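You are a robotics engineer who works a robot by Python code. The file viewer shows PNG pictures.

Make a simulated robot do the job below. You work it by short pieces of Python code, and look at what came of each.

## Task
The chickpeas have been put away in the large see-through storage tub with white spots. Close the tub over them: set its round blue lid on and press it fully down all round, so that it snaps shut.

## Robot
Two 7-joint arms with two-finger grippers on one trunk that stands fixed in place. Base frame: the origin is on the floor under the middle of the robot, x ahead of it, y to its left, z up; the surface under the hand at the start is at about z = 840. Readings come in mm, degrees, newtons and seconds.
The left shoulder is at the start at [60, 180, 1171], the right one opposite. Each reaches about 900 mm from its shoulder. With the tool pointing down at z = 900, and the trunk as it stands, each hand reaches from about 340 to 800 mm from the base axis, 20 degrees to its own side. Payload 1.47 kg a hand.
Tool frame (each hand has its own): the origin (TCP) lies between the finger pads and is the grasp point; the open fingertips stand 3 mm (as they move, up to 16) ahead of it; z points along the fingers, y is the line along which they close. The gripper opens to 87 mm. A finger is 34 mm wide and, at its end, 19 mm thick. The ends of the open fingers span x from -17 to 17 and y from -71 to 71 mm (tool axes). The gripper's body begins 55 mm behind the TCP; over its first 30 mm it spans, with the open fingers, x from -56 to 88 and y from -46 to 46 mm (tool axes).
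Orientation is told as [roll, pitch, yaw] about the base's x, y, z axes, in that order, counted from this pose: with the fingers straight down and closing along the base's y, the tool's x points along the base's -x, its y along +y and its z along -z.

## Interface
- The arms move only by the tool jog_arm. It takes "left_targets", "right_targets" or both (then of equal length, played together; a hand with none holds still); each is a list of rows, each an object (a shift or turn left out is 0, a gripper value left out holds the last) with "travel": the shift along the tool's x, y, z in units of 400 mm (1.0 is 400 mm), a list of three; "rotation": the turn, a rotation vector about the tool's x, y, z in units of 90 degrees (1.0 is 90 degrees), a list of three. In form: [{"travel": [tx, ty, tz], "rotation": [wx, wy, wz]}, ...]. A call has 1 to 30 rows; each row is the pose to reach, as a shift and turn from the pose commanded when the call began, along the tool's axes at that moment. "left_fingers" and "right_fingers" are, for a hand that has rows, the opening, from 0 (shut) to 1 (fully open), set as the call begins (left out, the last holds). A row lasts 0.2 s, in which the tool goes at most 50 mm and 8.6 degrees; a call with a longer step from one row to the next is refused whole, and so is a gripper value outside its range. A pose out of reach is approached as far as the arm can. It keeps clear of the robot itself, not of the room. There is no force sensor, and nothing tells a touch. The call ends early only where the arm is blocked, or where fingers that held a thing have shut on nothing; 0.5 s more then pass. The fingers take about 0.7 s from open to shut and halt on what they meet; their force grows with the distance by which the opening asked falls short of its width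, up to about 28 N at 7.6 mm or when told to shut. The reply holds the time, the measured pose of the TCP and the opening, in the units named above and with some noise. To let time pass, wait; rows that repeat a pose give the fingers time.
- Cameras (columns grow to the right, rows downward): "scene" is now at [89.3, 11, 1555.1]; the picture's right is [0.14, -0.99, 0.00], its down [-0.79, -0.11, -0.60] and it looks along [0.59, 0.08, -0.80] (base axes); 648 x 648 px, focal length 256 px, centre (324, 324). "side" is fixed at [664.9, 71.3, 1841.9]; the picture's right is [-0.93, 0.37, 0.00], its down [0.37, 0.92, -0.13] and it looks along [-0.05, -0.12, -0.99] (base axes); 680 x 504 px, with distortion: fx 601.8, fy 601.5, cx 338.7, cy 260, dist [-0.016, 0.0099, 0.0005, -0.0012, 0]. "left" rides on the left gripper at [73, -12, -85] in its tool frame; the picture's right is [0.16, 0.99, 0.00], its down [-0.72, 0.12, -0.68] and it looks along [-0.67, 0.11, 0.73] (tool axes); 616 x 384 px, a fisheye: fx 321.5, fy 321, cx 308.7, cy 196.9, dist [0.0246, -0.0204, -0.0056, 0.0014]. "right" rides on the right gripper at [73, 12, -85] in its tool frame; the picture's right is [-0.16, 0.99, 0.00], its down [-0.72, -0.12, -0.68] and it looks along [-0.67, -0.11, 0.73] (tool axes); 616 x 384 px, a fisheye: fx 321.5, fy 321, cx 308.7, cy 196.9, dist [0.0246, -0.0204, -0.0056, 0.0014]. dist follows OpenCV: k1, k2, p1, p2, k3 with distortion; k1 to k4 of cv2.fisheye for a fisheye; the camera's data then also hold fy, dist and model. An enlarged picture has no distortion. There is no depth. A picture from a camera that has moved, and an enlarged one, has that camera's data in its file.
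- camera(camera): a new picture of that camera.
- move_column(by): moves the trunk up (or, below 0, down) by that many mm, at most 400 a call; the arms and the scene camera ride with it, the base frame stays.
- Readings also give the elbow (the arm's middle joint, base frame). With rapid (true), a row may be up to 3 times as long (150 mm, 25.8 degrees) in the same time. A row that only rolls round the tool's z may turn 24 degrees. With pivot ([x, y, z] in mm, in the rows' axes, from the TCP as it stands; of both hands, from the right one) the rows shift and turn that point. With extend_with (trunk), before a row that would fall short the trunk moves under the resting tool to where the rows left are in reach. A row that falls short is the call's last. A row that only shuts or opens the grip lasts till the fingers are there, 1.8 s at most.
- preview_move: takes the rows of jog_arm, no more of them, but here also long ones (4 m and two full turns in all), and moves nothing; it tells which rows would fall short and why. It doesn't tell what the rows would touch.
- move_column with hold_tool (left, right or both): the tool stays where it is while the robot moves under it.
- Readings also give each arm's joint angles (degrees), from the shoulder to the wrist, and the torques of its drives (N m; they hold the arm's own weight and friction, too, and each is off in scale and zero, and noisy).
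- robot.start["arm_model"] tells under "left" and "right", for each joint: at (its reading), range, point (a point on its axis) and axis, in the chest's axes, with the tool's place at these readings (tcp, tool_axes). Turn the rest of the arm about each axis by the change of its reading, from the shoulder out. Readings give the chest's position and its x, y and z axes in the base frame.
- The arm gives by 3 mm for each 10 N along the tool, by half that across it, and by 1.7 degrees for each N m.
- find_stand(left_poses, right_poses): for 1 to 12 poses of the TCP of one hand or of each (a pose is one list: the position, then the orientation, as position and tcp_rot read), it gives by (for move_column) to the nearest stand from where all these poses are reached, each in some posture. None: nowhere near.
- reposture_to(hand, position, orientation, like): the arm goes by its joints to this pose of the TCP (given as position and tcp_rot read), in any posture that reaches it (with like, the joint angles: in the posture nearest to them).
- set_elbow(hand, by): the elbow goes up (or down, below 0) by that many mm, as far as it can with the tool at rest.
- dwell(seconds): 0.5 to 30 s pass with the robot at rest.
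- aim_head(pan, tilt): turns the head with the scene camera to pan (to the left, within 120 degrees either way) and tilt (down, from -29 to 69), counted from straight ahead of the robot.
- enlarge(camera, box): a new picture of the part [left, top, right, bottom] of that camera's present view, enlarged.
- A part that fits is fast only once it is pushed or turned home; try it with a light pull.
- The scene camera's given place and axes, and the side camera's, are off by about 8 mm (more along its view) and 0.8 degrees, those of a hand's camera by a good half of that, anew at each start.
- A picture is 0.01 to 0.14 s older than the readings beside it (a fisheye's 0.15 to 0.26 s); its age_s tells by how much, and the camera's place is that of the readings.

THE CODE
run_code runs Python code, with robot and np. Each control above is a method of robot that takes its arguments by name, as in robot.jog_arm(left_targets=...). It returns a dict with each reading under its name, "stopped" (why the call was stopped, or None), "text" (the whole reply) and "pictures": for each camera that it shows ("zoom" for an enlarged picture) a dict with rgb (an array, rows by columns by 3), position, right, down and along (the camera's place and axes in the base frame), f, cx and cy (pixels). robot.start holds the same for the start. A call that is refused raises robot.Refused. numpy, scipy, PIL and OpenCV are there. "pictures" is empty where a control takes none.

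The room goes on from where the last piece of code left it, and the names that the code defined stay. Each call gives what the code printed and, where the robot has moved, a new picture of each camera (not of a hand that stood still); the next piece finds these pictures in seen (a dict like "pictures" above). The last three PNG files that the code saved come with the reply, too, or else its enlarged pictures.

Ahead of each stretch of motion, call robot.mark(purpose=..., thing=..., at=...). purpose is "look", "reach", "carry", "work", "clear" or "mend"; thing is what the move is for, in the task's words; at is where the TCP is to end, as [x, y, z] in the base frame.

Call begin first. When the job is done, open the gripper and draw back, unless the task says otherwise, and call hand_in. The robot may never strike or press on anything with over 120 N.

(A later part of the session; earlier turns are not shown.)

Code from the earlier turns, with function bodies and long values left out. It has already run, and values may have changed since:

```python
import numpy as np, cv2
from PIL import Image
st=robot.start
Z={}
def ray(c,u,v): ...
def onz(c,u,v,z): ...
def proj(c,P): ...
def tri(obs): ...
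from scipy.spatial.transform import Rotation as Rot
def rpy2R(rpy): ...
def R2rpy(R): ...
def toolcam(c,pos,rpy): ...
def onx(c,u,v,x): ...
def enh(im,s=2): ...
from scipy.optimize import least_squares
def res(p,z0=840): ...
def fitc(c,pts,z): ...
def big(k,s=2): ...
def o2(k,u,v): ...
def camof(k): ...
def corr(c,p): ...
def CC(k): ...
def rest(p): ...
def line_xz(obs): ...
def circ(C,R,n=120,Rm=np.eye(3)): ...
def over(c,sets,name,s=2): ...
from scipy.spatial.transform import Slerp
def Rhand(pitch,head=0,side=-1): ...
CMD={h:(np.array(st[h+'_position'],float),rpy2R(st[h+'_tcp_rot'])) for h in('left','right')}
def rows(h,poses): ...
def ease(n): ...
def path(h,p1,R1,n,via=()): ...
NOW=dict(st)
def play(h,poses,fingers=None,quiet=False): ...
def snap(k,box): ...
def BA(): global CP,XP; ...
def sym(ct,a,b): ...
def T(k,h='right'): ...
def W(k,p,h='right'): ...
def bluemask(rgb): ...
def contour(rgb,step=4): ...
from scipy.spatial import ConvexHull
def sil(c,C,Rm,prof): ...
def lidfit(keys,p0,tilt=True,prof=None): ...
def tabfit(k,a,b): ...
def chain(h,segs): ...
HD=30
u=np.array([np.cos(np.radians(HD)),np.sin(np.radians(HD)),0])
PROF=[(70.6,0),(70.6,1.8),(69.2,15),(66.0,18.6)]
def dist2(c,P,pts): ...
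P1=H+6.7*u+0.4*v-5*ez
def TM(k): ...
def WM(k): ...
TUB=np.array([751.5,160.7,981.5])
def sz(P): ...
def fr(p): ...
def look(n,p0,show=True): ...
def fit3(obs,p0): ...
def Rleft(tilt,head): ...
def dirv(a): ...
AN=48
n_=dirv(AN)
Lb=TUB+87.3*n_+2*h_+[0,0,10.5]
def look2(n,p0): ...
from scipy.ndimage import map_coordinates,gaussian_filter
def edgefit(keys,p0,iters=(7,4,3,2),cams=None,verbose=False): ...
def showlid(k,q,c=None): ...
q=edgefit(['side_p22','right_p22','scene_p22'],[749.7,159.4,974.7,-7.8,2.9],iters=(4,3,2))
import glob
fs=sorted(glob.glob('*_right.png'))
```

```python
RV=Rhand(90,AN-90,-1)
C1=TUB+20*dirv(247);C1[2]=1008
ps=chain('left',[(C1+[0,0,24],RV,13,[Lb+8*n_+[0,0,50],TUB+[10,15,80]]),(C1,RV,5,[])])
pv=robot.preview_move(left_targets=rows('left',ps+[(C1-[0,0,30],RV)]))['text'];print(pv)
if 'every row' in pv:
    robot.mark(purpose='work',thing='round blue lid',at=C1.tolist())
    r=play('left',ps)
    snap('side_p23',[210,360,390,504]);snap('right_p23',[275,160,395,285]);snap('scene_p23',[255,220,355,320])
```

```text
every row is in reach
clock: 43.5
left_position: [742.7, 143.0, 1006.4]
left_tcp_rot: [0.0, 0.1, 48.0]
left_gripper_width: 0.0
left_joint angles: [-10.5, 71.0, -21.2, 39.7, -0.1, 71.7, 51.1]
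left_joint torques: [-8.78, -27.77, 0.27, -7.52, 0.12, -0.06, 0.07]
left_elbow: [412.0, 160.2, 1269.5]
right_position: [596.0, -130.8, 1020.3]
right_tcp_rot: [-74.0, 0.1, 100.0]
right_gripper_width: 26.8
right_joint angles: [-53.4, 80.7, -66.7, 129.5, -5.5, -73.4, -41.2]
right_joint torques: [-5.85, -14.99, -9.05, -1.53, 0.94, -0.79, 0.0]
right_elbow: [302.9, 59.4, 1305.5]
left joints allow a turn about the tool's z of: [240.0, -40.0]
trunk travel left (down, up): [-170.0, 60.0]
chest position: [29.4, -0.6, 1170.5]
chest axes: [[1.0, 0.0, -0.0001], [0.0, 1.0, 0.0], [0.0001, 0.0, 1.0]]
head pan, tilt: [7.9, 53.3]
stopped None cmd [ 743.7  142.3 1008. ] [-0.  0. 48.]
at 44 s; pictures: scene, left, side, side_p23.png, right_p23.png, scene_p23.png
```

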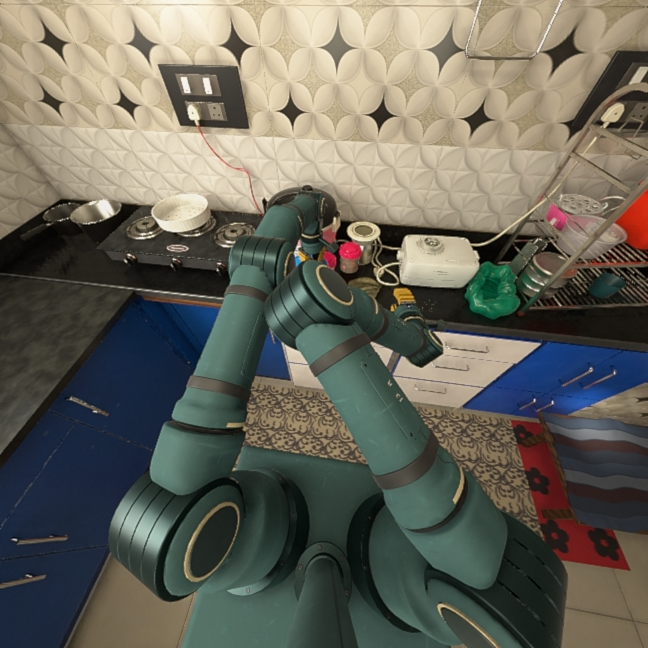

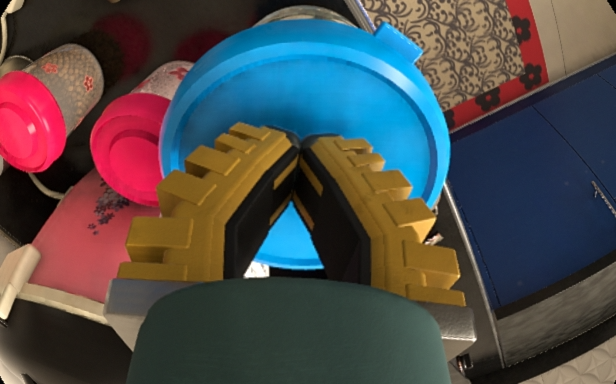

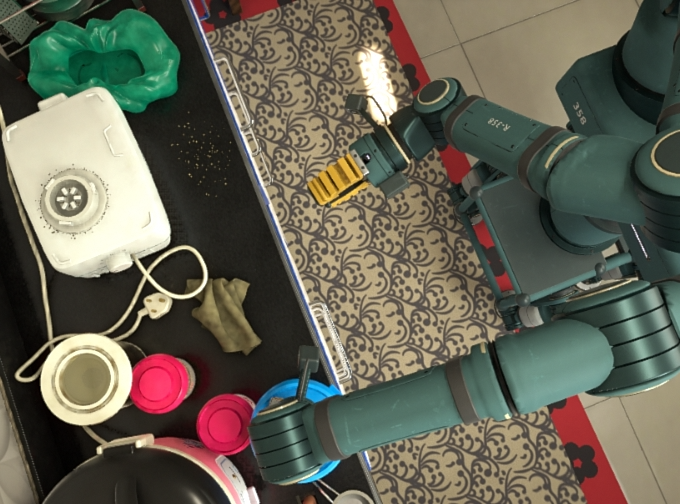

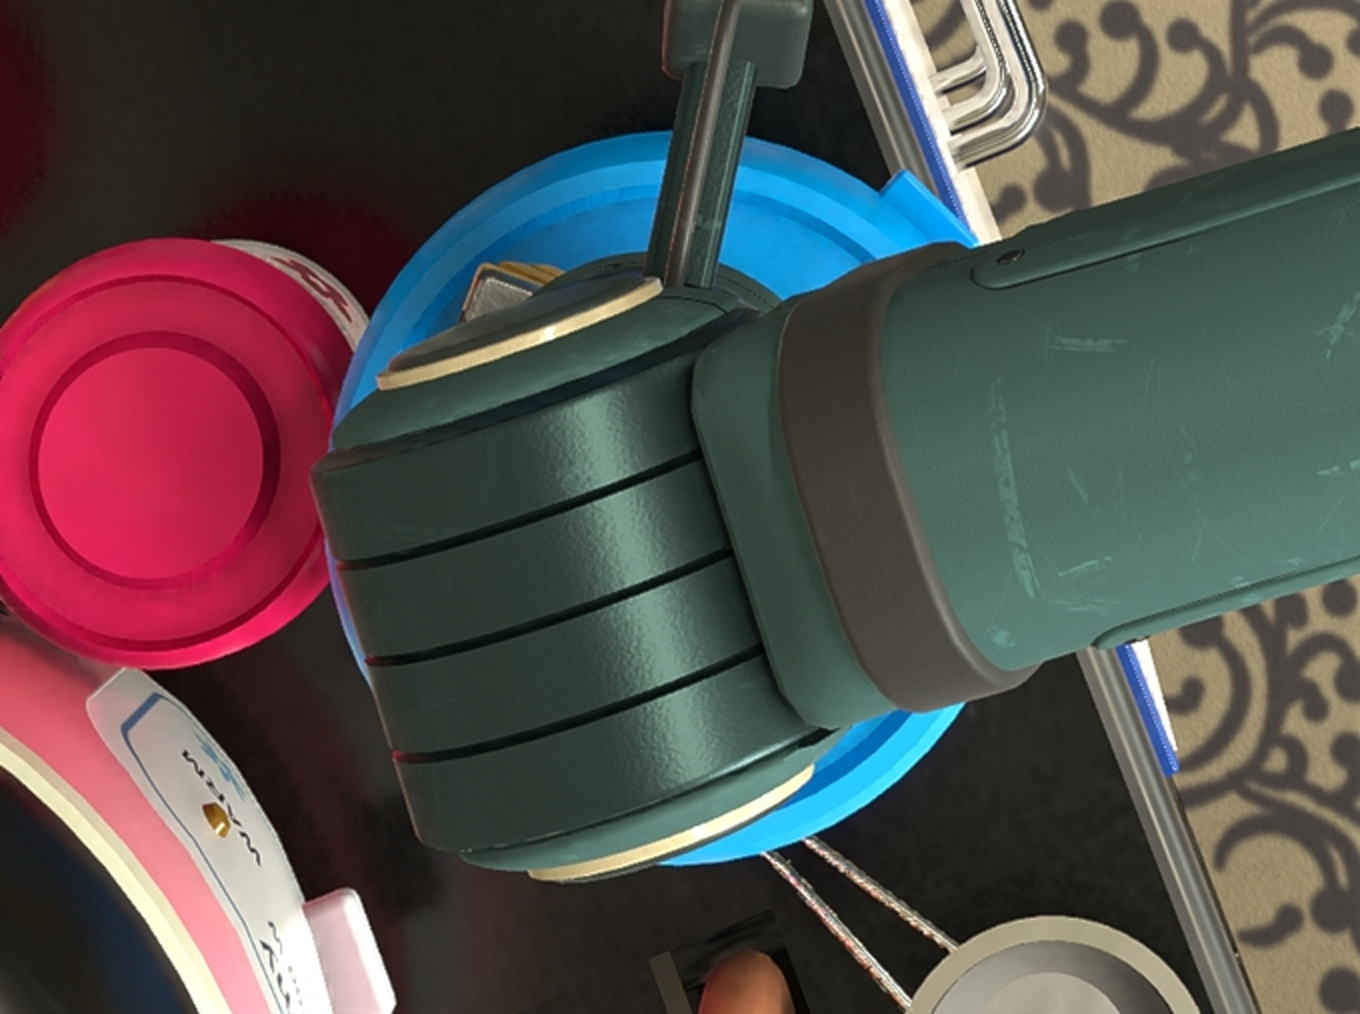

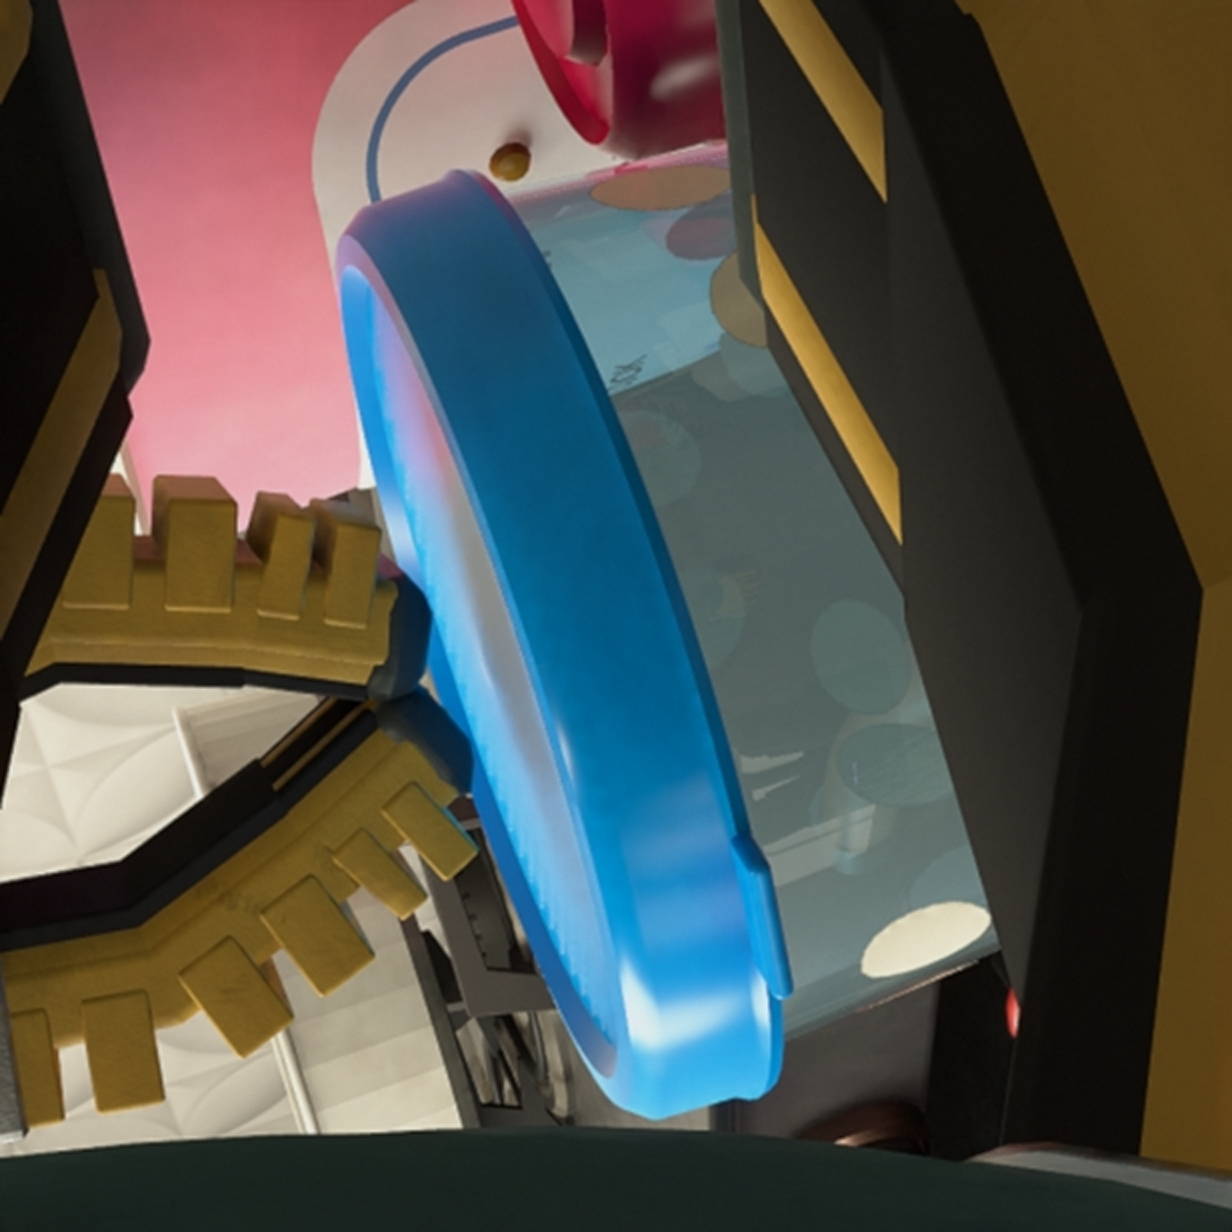

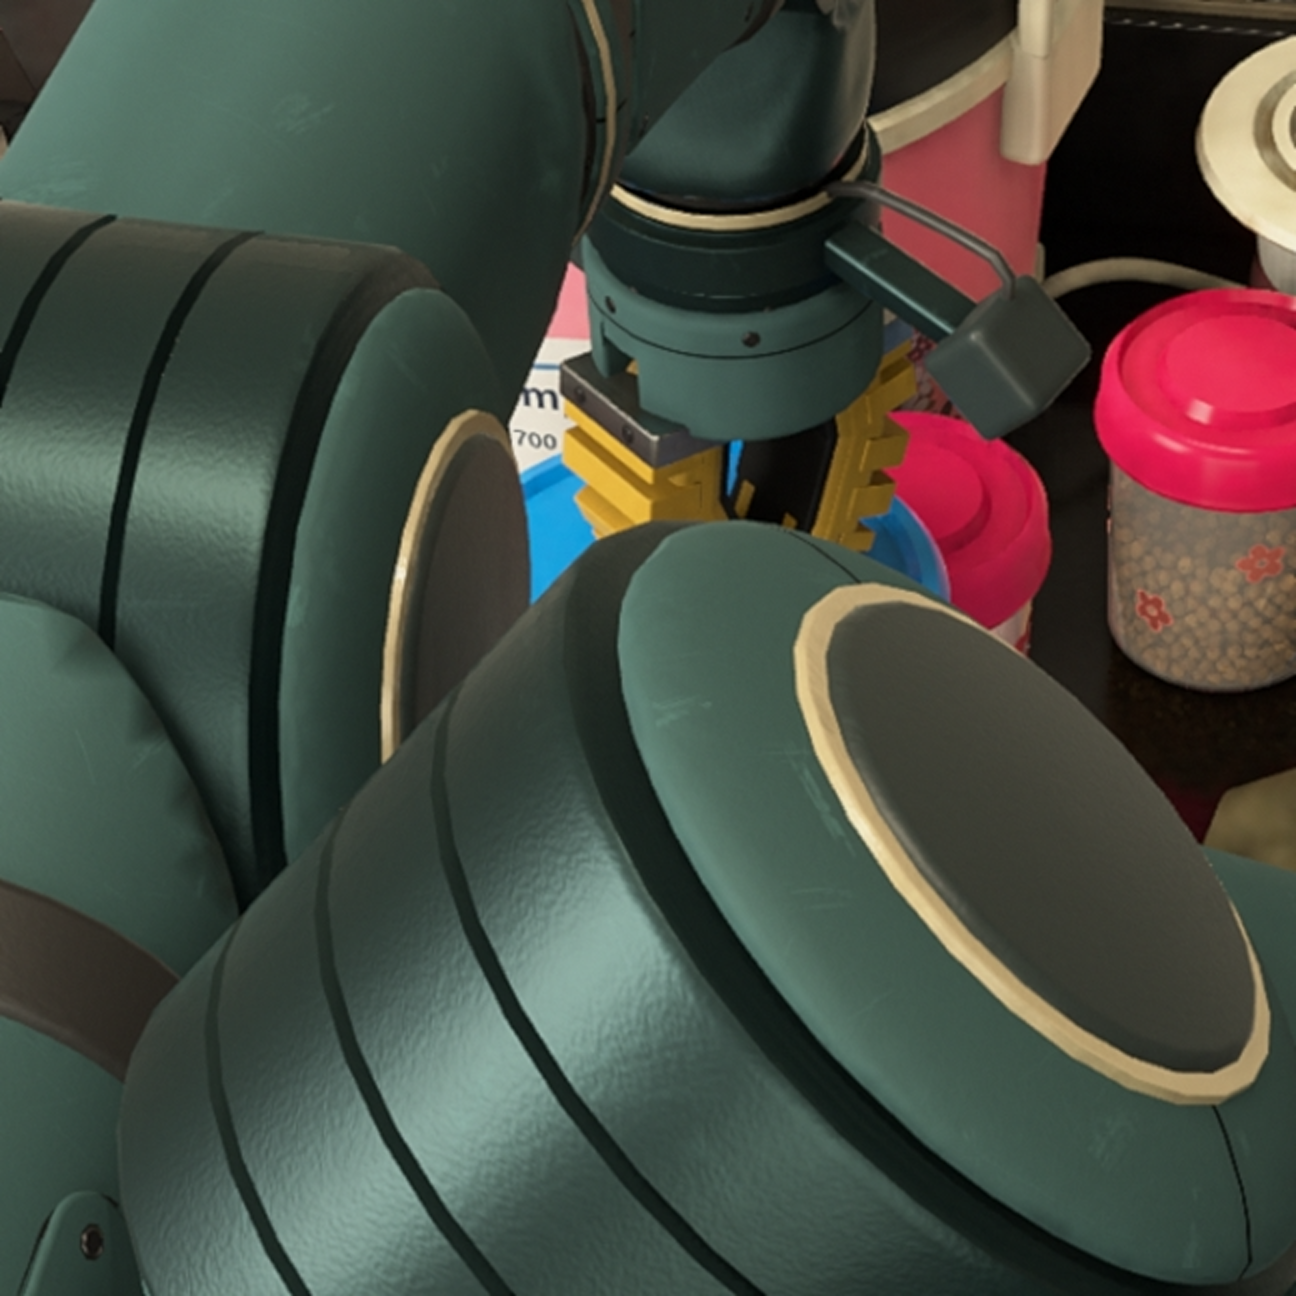

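```python
q23=edgefit(['side_p23','right_p23'],[751,160.5,965,0,0],iters=(4,3,2))
showlid('right_p23',q23)
for x,y in ((752,160),(800,160),(806,160),(752,212),(752,108),(700,160)):
  for tl in (0,15,20):
    Rt=Rot.from_euler('y',-tl,degrees=True).as_matrix()@RV
    t=robot.preview_move(left_targets=rows('left',[([x,y,1010],Rt),([x,y,980],Rt)]))['text'];print(x,y,tl,t[:110])
    if 'every' in t: break
```

```text
lid [751.9 161.2 965.9   0.5  -0.3] med 0.09 {'side_p23': 90, 'right_p23': 152}
752 160 0 every row is in reach
800 160 0 left hand would fall short: row 1, 2 (row 1: the arm is stretched; short by 38.0 mm and 0.0 degrees; no clear 
800 160 15 every row is in reach
806 160 0 left hand would fall short: row 1, 2 (row 1: the arm is stretched; short by 44.0 mm and 0.0 degrees; no clear 
806 160 15 every row is in reach
752 212 0 every row is in reach
752 108 0 every row is in reach
700 160 0 every row is in reach
at 44 s; pictures: scene, side, o_right_p23.png
```

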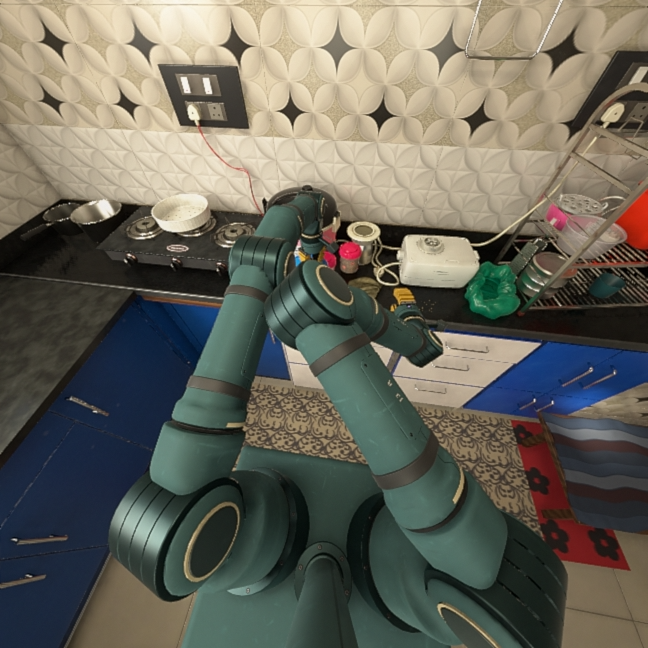

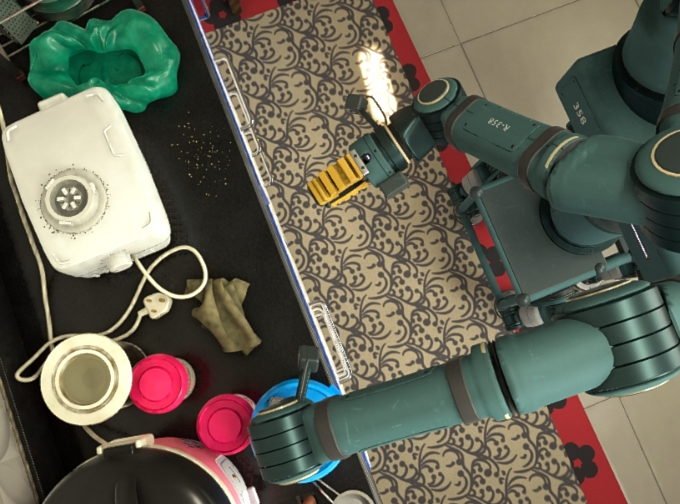

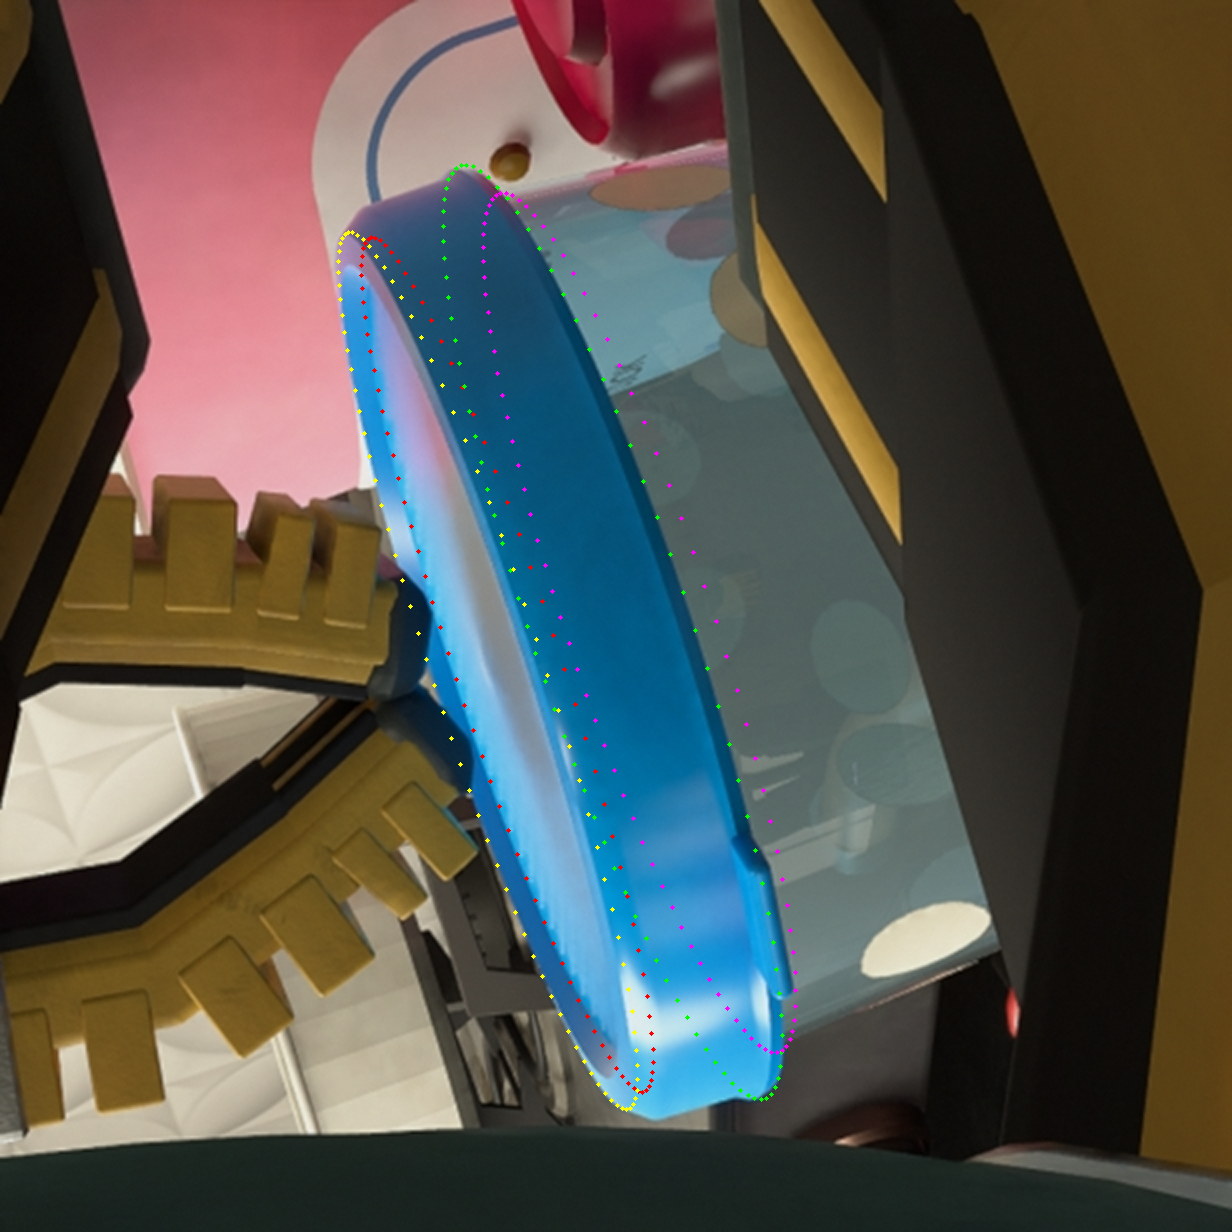

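```python
Cc=np.array([752,160.5,987.])
tq0=np.array(NOW['left_joint torques'])
ps=path('left',Cc,RV,7,via=[[752,160.5,1008],[752,160.5,1003],[752,160.5,996]]);ps+=[ps[-1]]*2
robot.mark(purpose='work',thing='round blue lid',at=Cc.tolist())
r=play('left',ps)
def jac(h,rd):
    m=st['arm_model'][h];P=np.array(m['point'],float);A=np.array(m['axis'],float);t=np.array(m['tcp'],float);dq=np.array(rd[h+'_joint angles'])-m['at']
    for i in range(7):
        Rm=Rot.from_rotvec(A[i]/np.linalg.norm(A[i])*dq[i],degrees=True).as_matrix()
        t=P[i]+Rm@(t-P[i]);P[i+1:]=P[i]+(P[i+1:]-P[i])@Rm.T;A[i+1:]=A[i+1:]@Rm.T
    return np.cross(A,t-P)/1000
def force(rd,t0=tq0): return -np.linalg.lstsq(jac('left',rd),np.array(rd['left_joint torques'])-t0,rcond=None)[0]
print('force',force(r))
snap('right_p24',[275,160,395,285]);Z['side_p24']=robot.enlarge(camera='side',box=[210,360,390,504])['pictures']['zoom']
q24=edgefit(['side_p24','right_p24'],q23,iters=(3,2))
```

```text
clock: 45.4
left_position: [749.8, 159.2, 999.5]
left_tcp_rot: [-0.6, -0.2, 48.0]
left_gripper_width: 0.0
left_joint angles: [-7.8, 73.7, -20.8, 34.0, 0.1, 73.6, 49.4]
left_joint torques: [-2.51, -13.85, -0.56, -0.91, -0.45, -0.13, 0.06]
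left_elbow: [417.2, 167.0, 1248.8]
right_position: [595.3, -131.7, 1022.0]
right_tcp_rot: [-74.1, 0.1, 100.0]
right_gripper_width: 26.8
right_joint angles: [-53.3, 80.7, -66.6, 129.5, -5.5, -73.4, -41.2]
right_joint torques: [-5.88, -15.19, -9.15, -1.32, 0.92, -0.75, 0.02]
right_elbow: [300.6, 59.4, 1306.1]
left joints allow a turn about the tool's z of: [230.0, -130.0]
trunk travel left (down, up): [-170.0, 60.0]
chest position: [28.3, -0.7, 1171.8]
chest axes: [[1.0, 0.0, 0.0017], [0.0, 1.0, 0.0005], [-0.0017, -0.0005, 1.0]]
head pan, tilt: [7.9, 53.3]
stopped None cmd [752.  160.5 987. ] [-0.  0. 48.]
force [-2.1 -1.7 22.3]
lid [752.2 160.9 965.3   0.4  -0.3] med 0.11 {'side_p24': 61, 'right_p24': 133}
at 45 s; pictures: scene, left, side, right_p24.png
```

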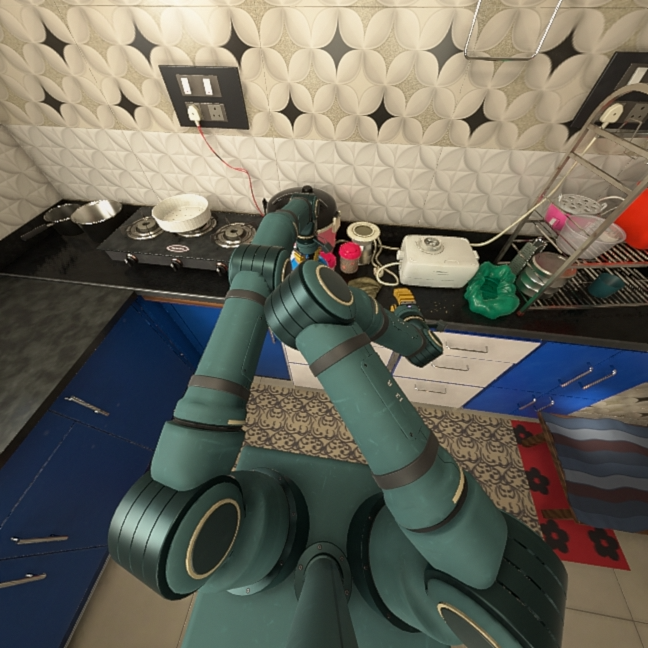

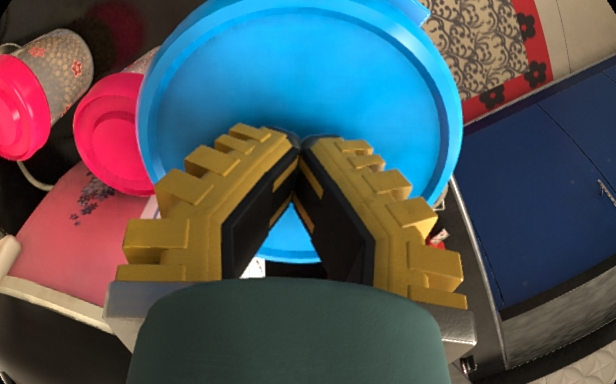

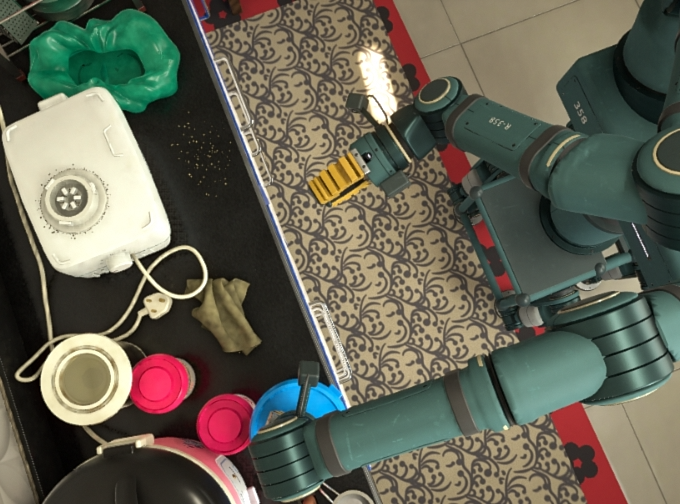

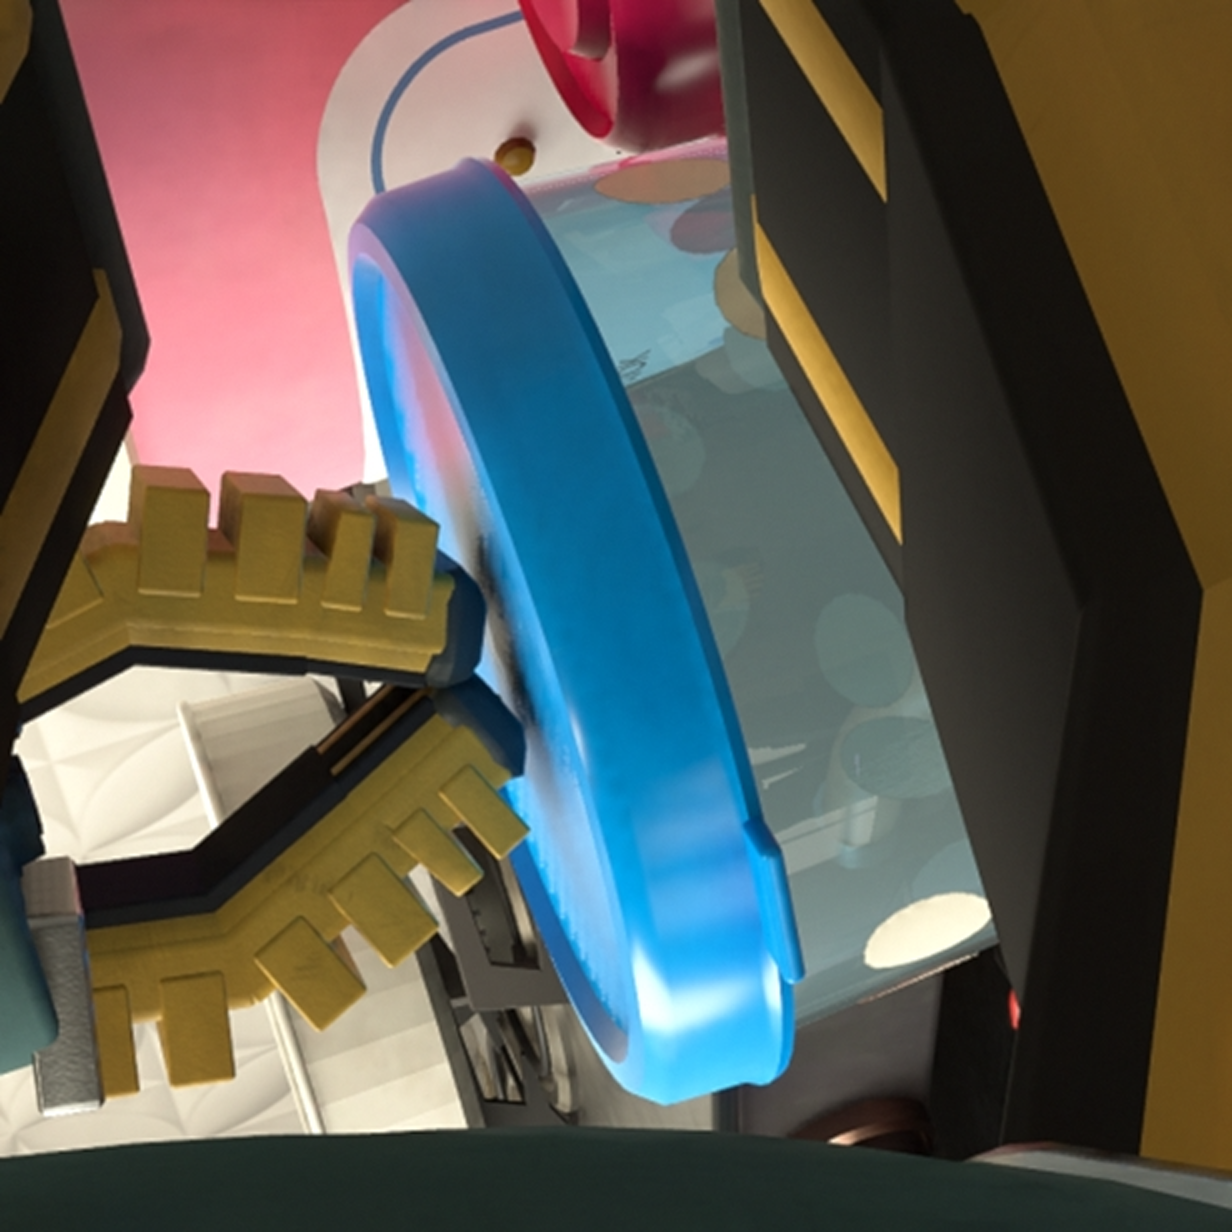

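```python
Cc2=Cc+[0.5,0.5,-13]
ps=path('left',Cc2,RV,4);ps+=[ps[-1]]
r=play('left',ps);print('force',force(r))
snap('right_p25',[275,160,395,285]);Z['side_p25']=robot.enlarge(camera='side',box=[210,360,390,504])['pictures']['zoom']
q25=edgefit(['side_p25','right_p25'],q24,iters=(3,2))
```

```text
clock: 46.5
left_position: [749.9, 159.3, 999.2]
left_tcp_rot: [-0.7, -0.3, 48.0]
left_gripper_width: 0.0
left_joint angles: [-7.5, 74.5, -20.8, 32.6, 0.1, 74.1, 49.4]
left_joint torques: [2.23, 0.81, -0.62, 4.47, -0.35, -0.85, 0.07]
left_elbow: [417.8, 169.1, 1242.4]
right_position: [592.5, -132.1, 1022.1]
right_tcp_rot: [-74.1, 0.1, 99.9]
right_gripper_width: 26.8
right_joint angles: [-53.3, 80.7, -66.6, 129.5, -5.5, -73.4, -41.2]
right_joint torques: [-5.83, -14.77, -9.1, -1.44, 0.92, -0.76, 0.0]
right_elbow: [300.6, 59.4, 1306.1]
left joints allow a turn about the tool's z of: [230.0, -130.0]
trunk travel left (down, up): [-170.0, 60.0]
chest position: [26.9, -1.5, 1170.8]
chest axes: [[1.0, 0.0, 0.0037], [0.0, 1.0, 0.0008], [-0.0037, -0.0008, 1.0]]
head pan, tilt: [7.9, 53.3]
stopped None cmd [752.5 161.  974. ] [-0.  0. 48.]
force [-9.3 -0.9 45.8]
lid [752.1 161.  965.7   0.4  -0.4] med 0.09 {'side_p25': 59, 'right_p25': 135}
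at 47 s; pictures: scene, side, right_p25.png
```

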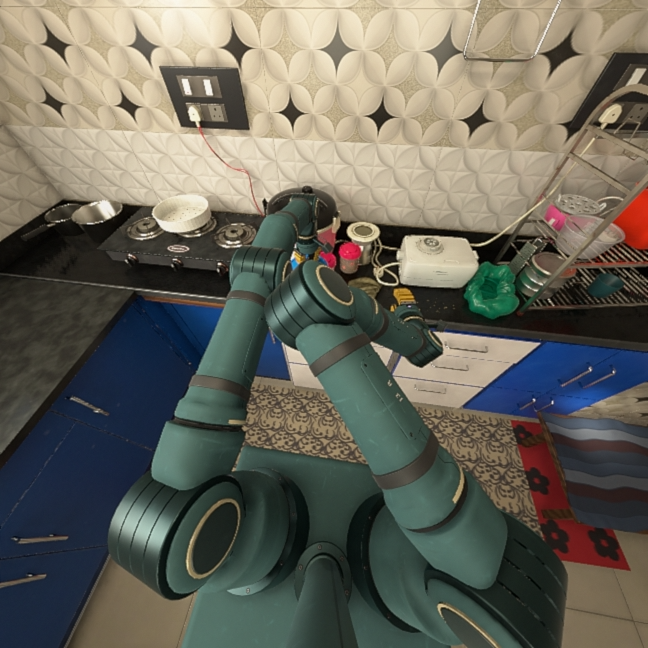

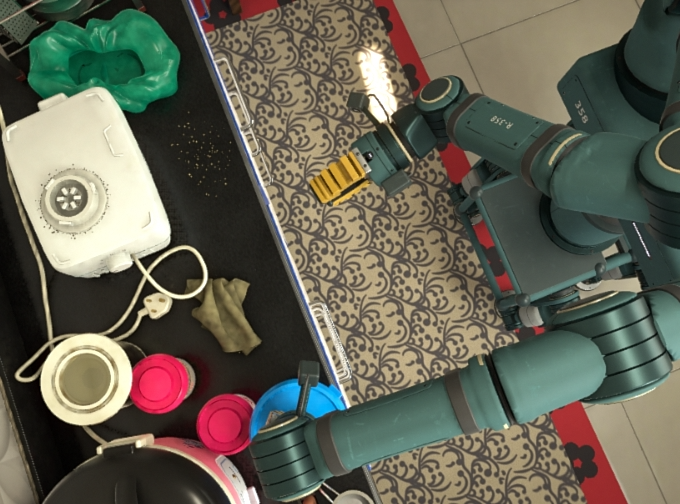

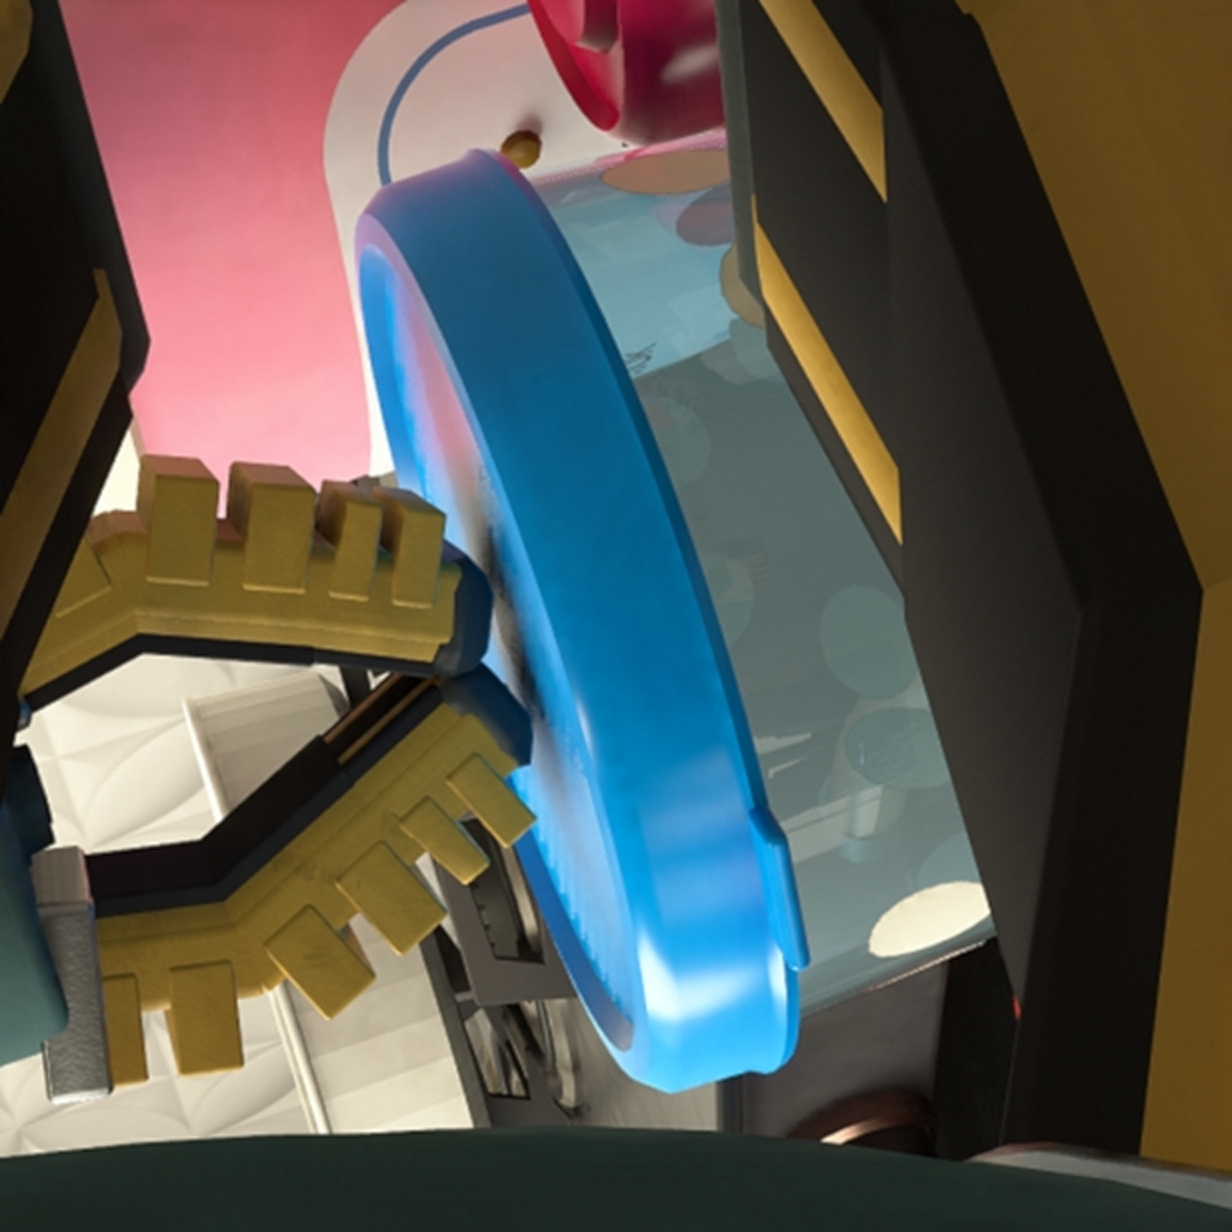

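```python
RT=Rleft(18,48);zc=1003.
LC=np.array([752,160.8,0])
pts=[LC+44*dirv(a)+7*dirv(48) for a in (228,318,48,138)]
def at(p,z): return np.array([p[0],p[1],z])
def hop(A,B,Ra,Rb):
    sl=Slerp([0,1],Rot.from_matrix([Ra,Rb]));D=B-A
    return [(at(A+t*D,zc+dz_),sl(w).as_matrix()) for t,dz_,w in ((0,-7,0),(.07,6,.15),(.5,11,.55),(.93,7,.9),(1,-2,1),(1,-12,1),(1,-18,1))]
ps=[(at(Cc2,984),RV)];A=at(Cc2,0);Ra=RV
for B in pts: ps+=hop(A,B,Ra,RT);A=B;Ra=RT
print(len(ps))
pv=robot.preview_move(left_targets=rows('left',ps))['text'];print(pv)
if 'every row' in pv:
    for i,seg in enumerate((ps[:8],ps[8:15],ps[15:22],ps[22:])):
        robot.mark(purpose='work',thing='round blue lid',at=seg[-1][0].tolist())
        r=play('left',seg,quiet=True);F=force(r);print(r['left_position'],r['left_tcp_rot'],r['left_gripper_width'],'force',F)
        Z[f'right_q{i}']=robot.enlarge(camera='right',box=[275,160,395,285])['pictures']['zoom']
        if r['stopped'] or F[2]<12 or F[2]>70: break
    ims=[Z[f'right_q{j}']['rgb'] for j in range(i+1)];ims+=[ims[-1]*0]*(4-len(ims))
    Image.fromarray(np.vstack([np.hstack(ims[:2]),np.hstack(ims[2:])])).save('round.png')
```

```text
29
every row is in reach
stopped None cmd [727.2 133.3 985. ] [ -0. -18.  48.]
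[727.0, 133.5, 1003.1] [-0.6, -18.1, 48.1] 0.0 force [-5.3  3.6 37.3]
stopped None cmd [789.4 136.6 985. ] [  0. -18.  48.]
[788.7, 136.8, 1002.3] [-0.5, -18.0, 48.1] 0.0 force [-8.   1.5 31.2]
stopped None cmd [786.1 198.7 985. ] [  0. -18.  48.]
[785.0, 198.4, 1003.2] [-0.5, -18.3, 48.0] 0.0 force [-7.7  1.6 34.5]
stopped None cmd [724.  195.4 985. ] [  0. -18.  48.]
[724.1, 197.5, 1003.3] [-0.8, -18.4, 48.2] 0.0 force [-4.4  5.3 42.5]
at 54 s; pictures: scene, left, side, round.png
```

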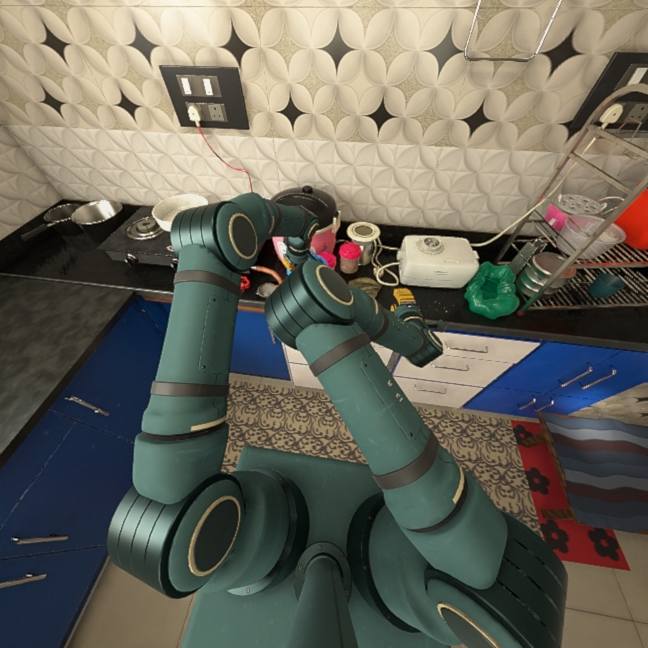

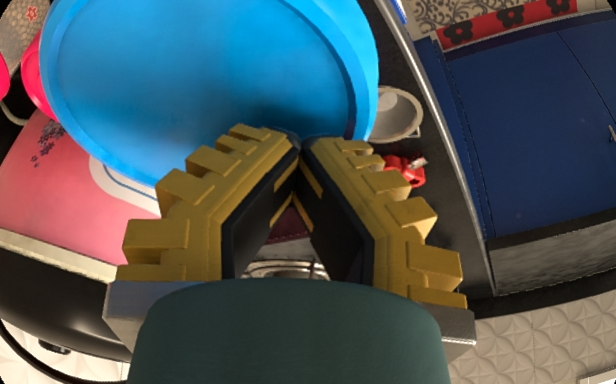

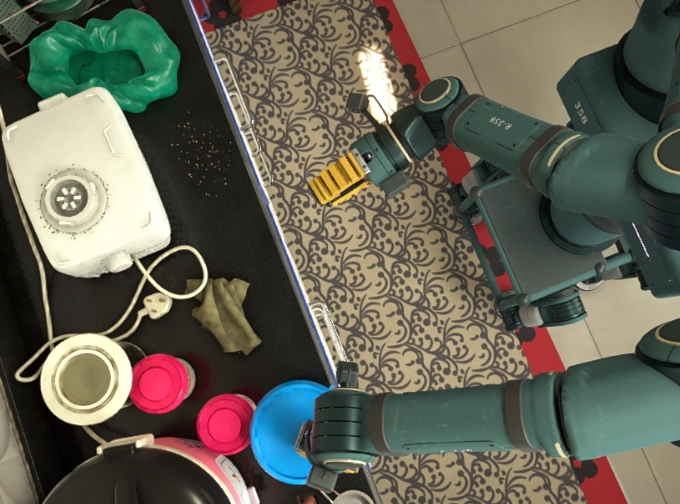

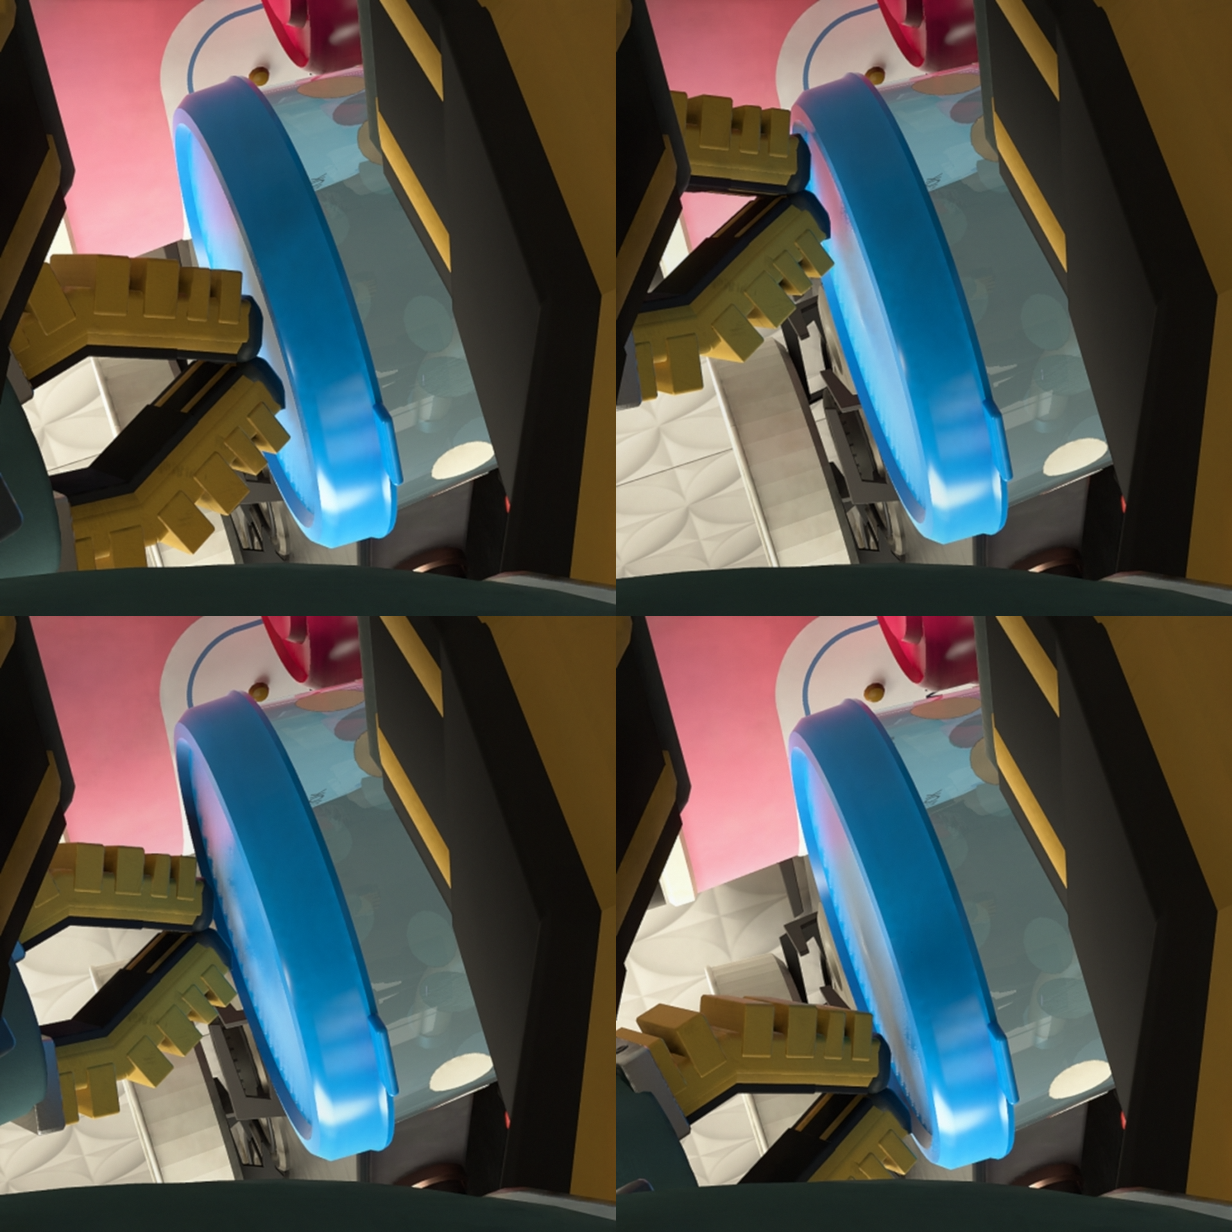

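```python
B=pts[-1];LH=np.array([520,235,1170.]);RLH=Rleft(0,0)
RK=Rhand(6,HD,-1);K1=at(P1-13.7*u,978.);K0=K1-18*u
up=[(at(B,994),RT),(at(B,1008),RT),(at(B+[-3,1,0],1024),RT)]
robot.mark(purpose='clear',thing='round blue lid',at=LH.tolist())
r=play('left',up,quiet=True)
psL=path('left',LH,RLH,13,via=[at(B+[-40,10,0],1110)]);psR=path('right',K0,RK,15,via=[K0-70*u+[0,0,5]]);psL+=[psL[-1]]*2
pv=robot.preview_move(left_targets=rows('left',psL),right_targets=rows('right',psR))['text'];print(pv)
if 'every row' in pv:
    robot.mark(purpose='reach',thing='round blue lid',at=K1.tolist())
    r=robot.jog_arm(left_targets=rows('left',psL),right_targets=rows('right',psR),left_fingers=1.0,right_fingers=0.42)
    CMD['left']=psL[-1];CMD['right']=psR[-1];NOW.update(r);print(r['text'],K0)
    def look3(n,p0):
        snap(f'right_p{n}',[200,0,580,280]);snap(f'side_p{n}',[230,365,380,500]);snap(f'left_p{n}',[150,100,340,285])
        Z[f'scene_p{n}']=robot.enlarge(camera='scene',box=[270,230,355,315])['pictures']['zoom']
        return edgefit([f'side_p{n}',f'scene_p{n}',f'left_p{n}'],p0,iters=(5,3,2))
    q26=look3(26,q25)
```

```text
stopped None cmd [ 721.   196.4 1024. ] [  0. -18.  48.]
every row is in reach
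clock: 58.8
left_position: [518.2, 236.5, 1169.7]
left_tcp_rot: [0.2, 0.0, 0.0]
left_gripper_width: 86.8
left_joint angles: [10.1, 18.7, 14.4, 101.7, -27.6, 64.3, 16.7]
left_joint torques: [-4.85, -16.46, 3.57, -6.95, -0.01, 0.08, 0.12]
left_elbow: [210.1, 309.7, 1478.8]
right_position: [667.9, 110.6, 977.1]
right_tcp_rot: [-83.9, 0.2, 119.6]
right_gripper_width: 38.4
right_joint angles: [-58.6, 93.3, -56.2, 98.8, 6.5, -65.3, -47.5]
right_joint torques: [-5.45, -19.04, -9.57, -2.76, 0.77, -0.93, -0.01]
right_elbow: [271.9, 112.0, 1230.3]
left joints allow a turn about the tool's z of: [200.0, -160.0]
right joints allow a turn about the tool's z of: [360.0, -150.0]
trunk travel left (down, up): [-170.0, 60.0]
chest position: [29.3, 0.1, 1170.2]
chest axes: [[1.0, 0.0, 0.0001], [0.0, 1.0, -0.0001], [-0.0001, 0.0001, 1.0]]
head pan, tilt: [7.9, 53.3] [667.9 111.9 978. ]
lid [752.9 163.3 966.1   0.2   0.2] med 0.21 {'side_p26': 174, 'scene_p26': 160, 'left_p26': 85}
at 59 s; pictures: scene, right, left, side, right_p26.png, side_p26.png, left_p26.png
```

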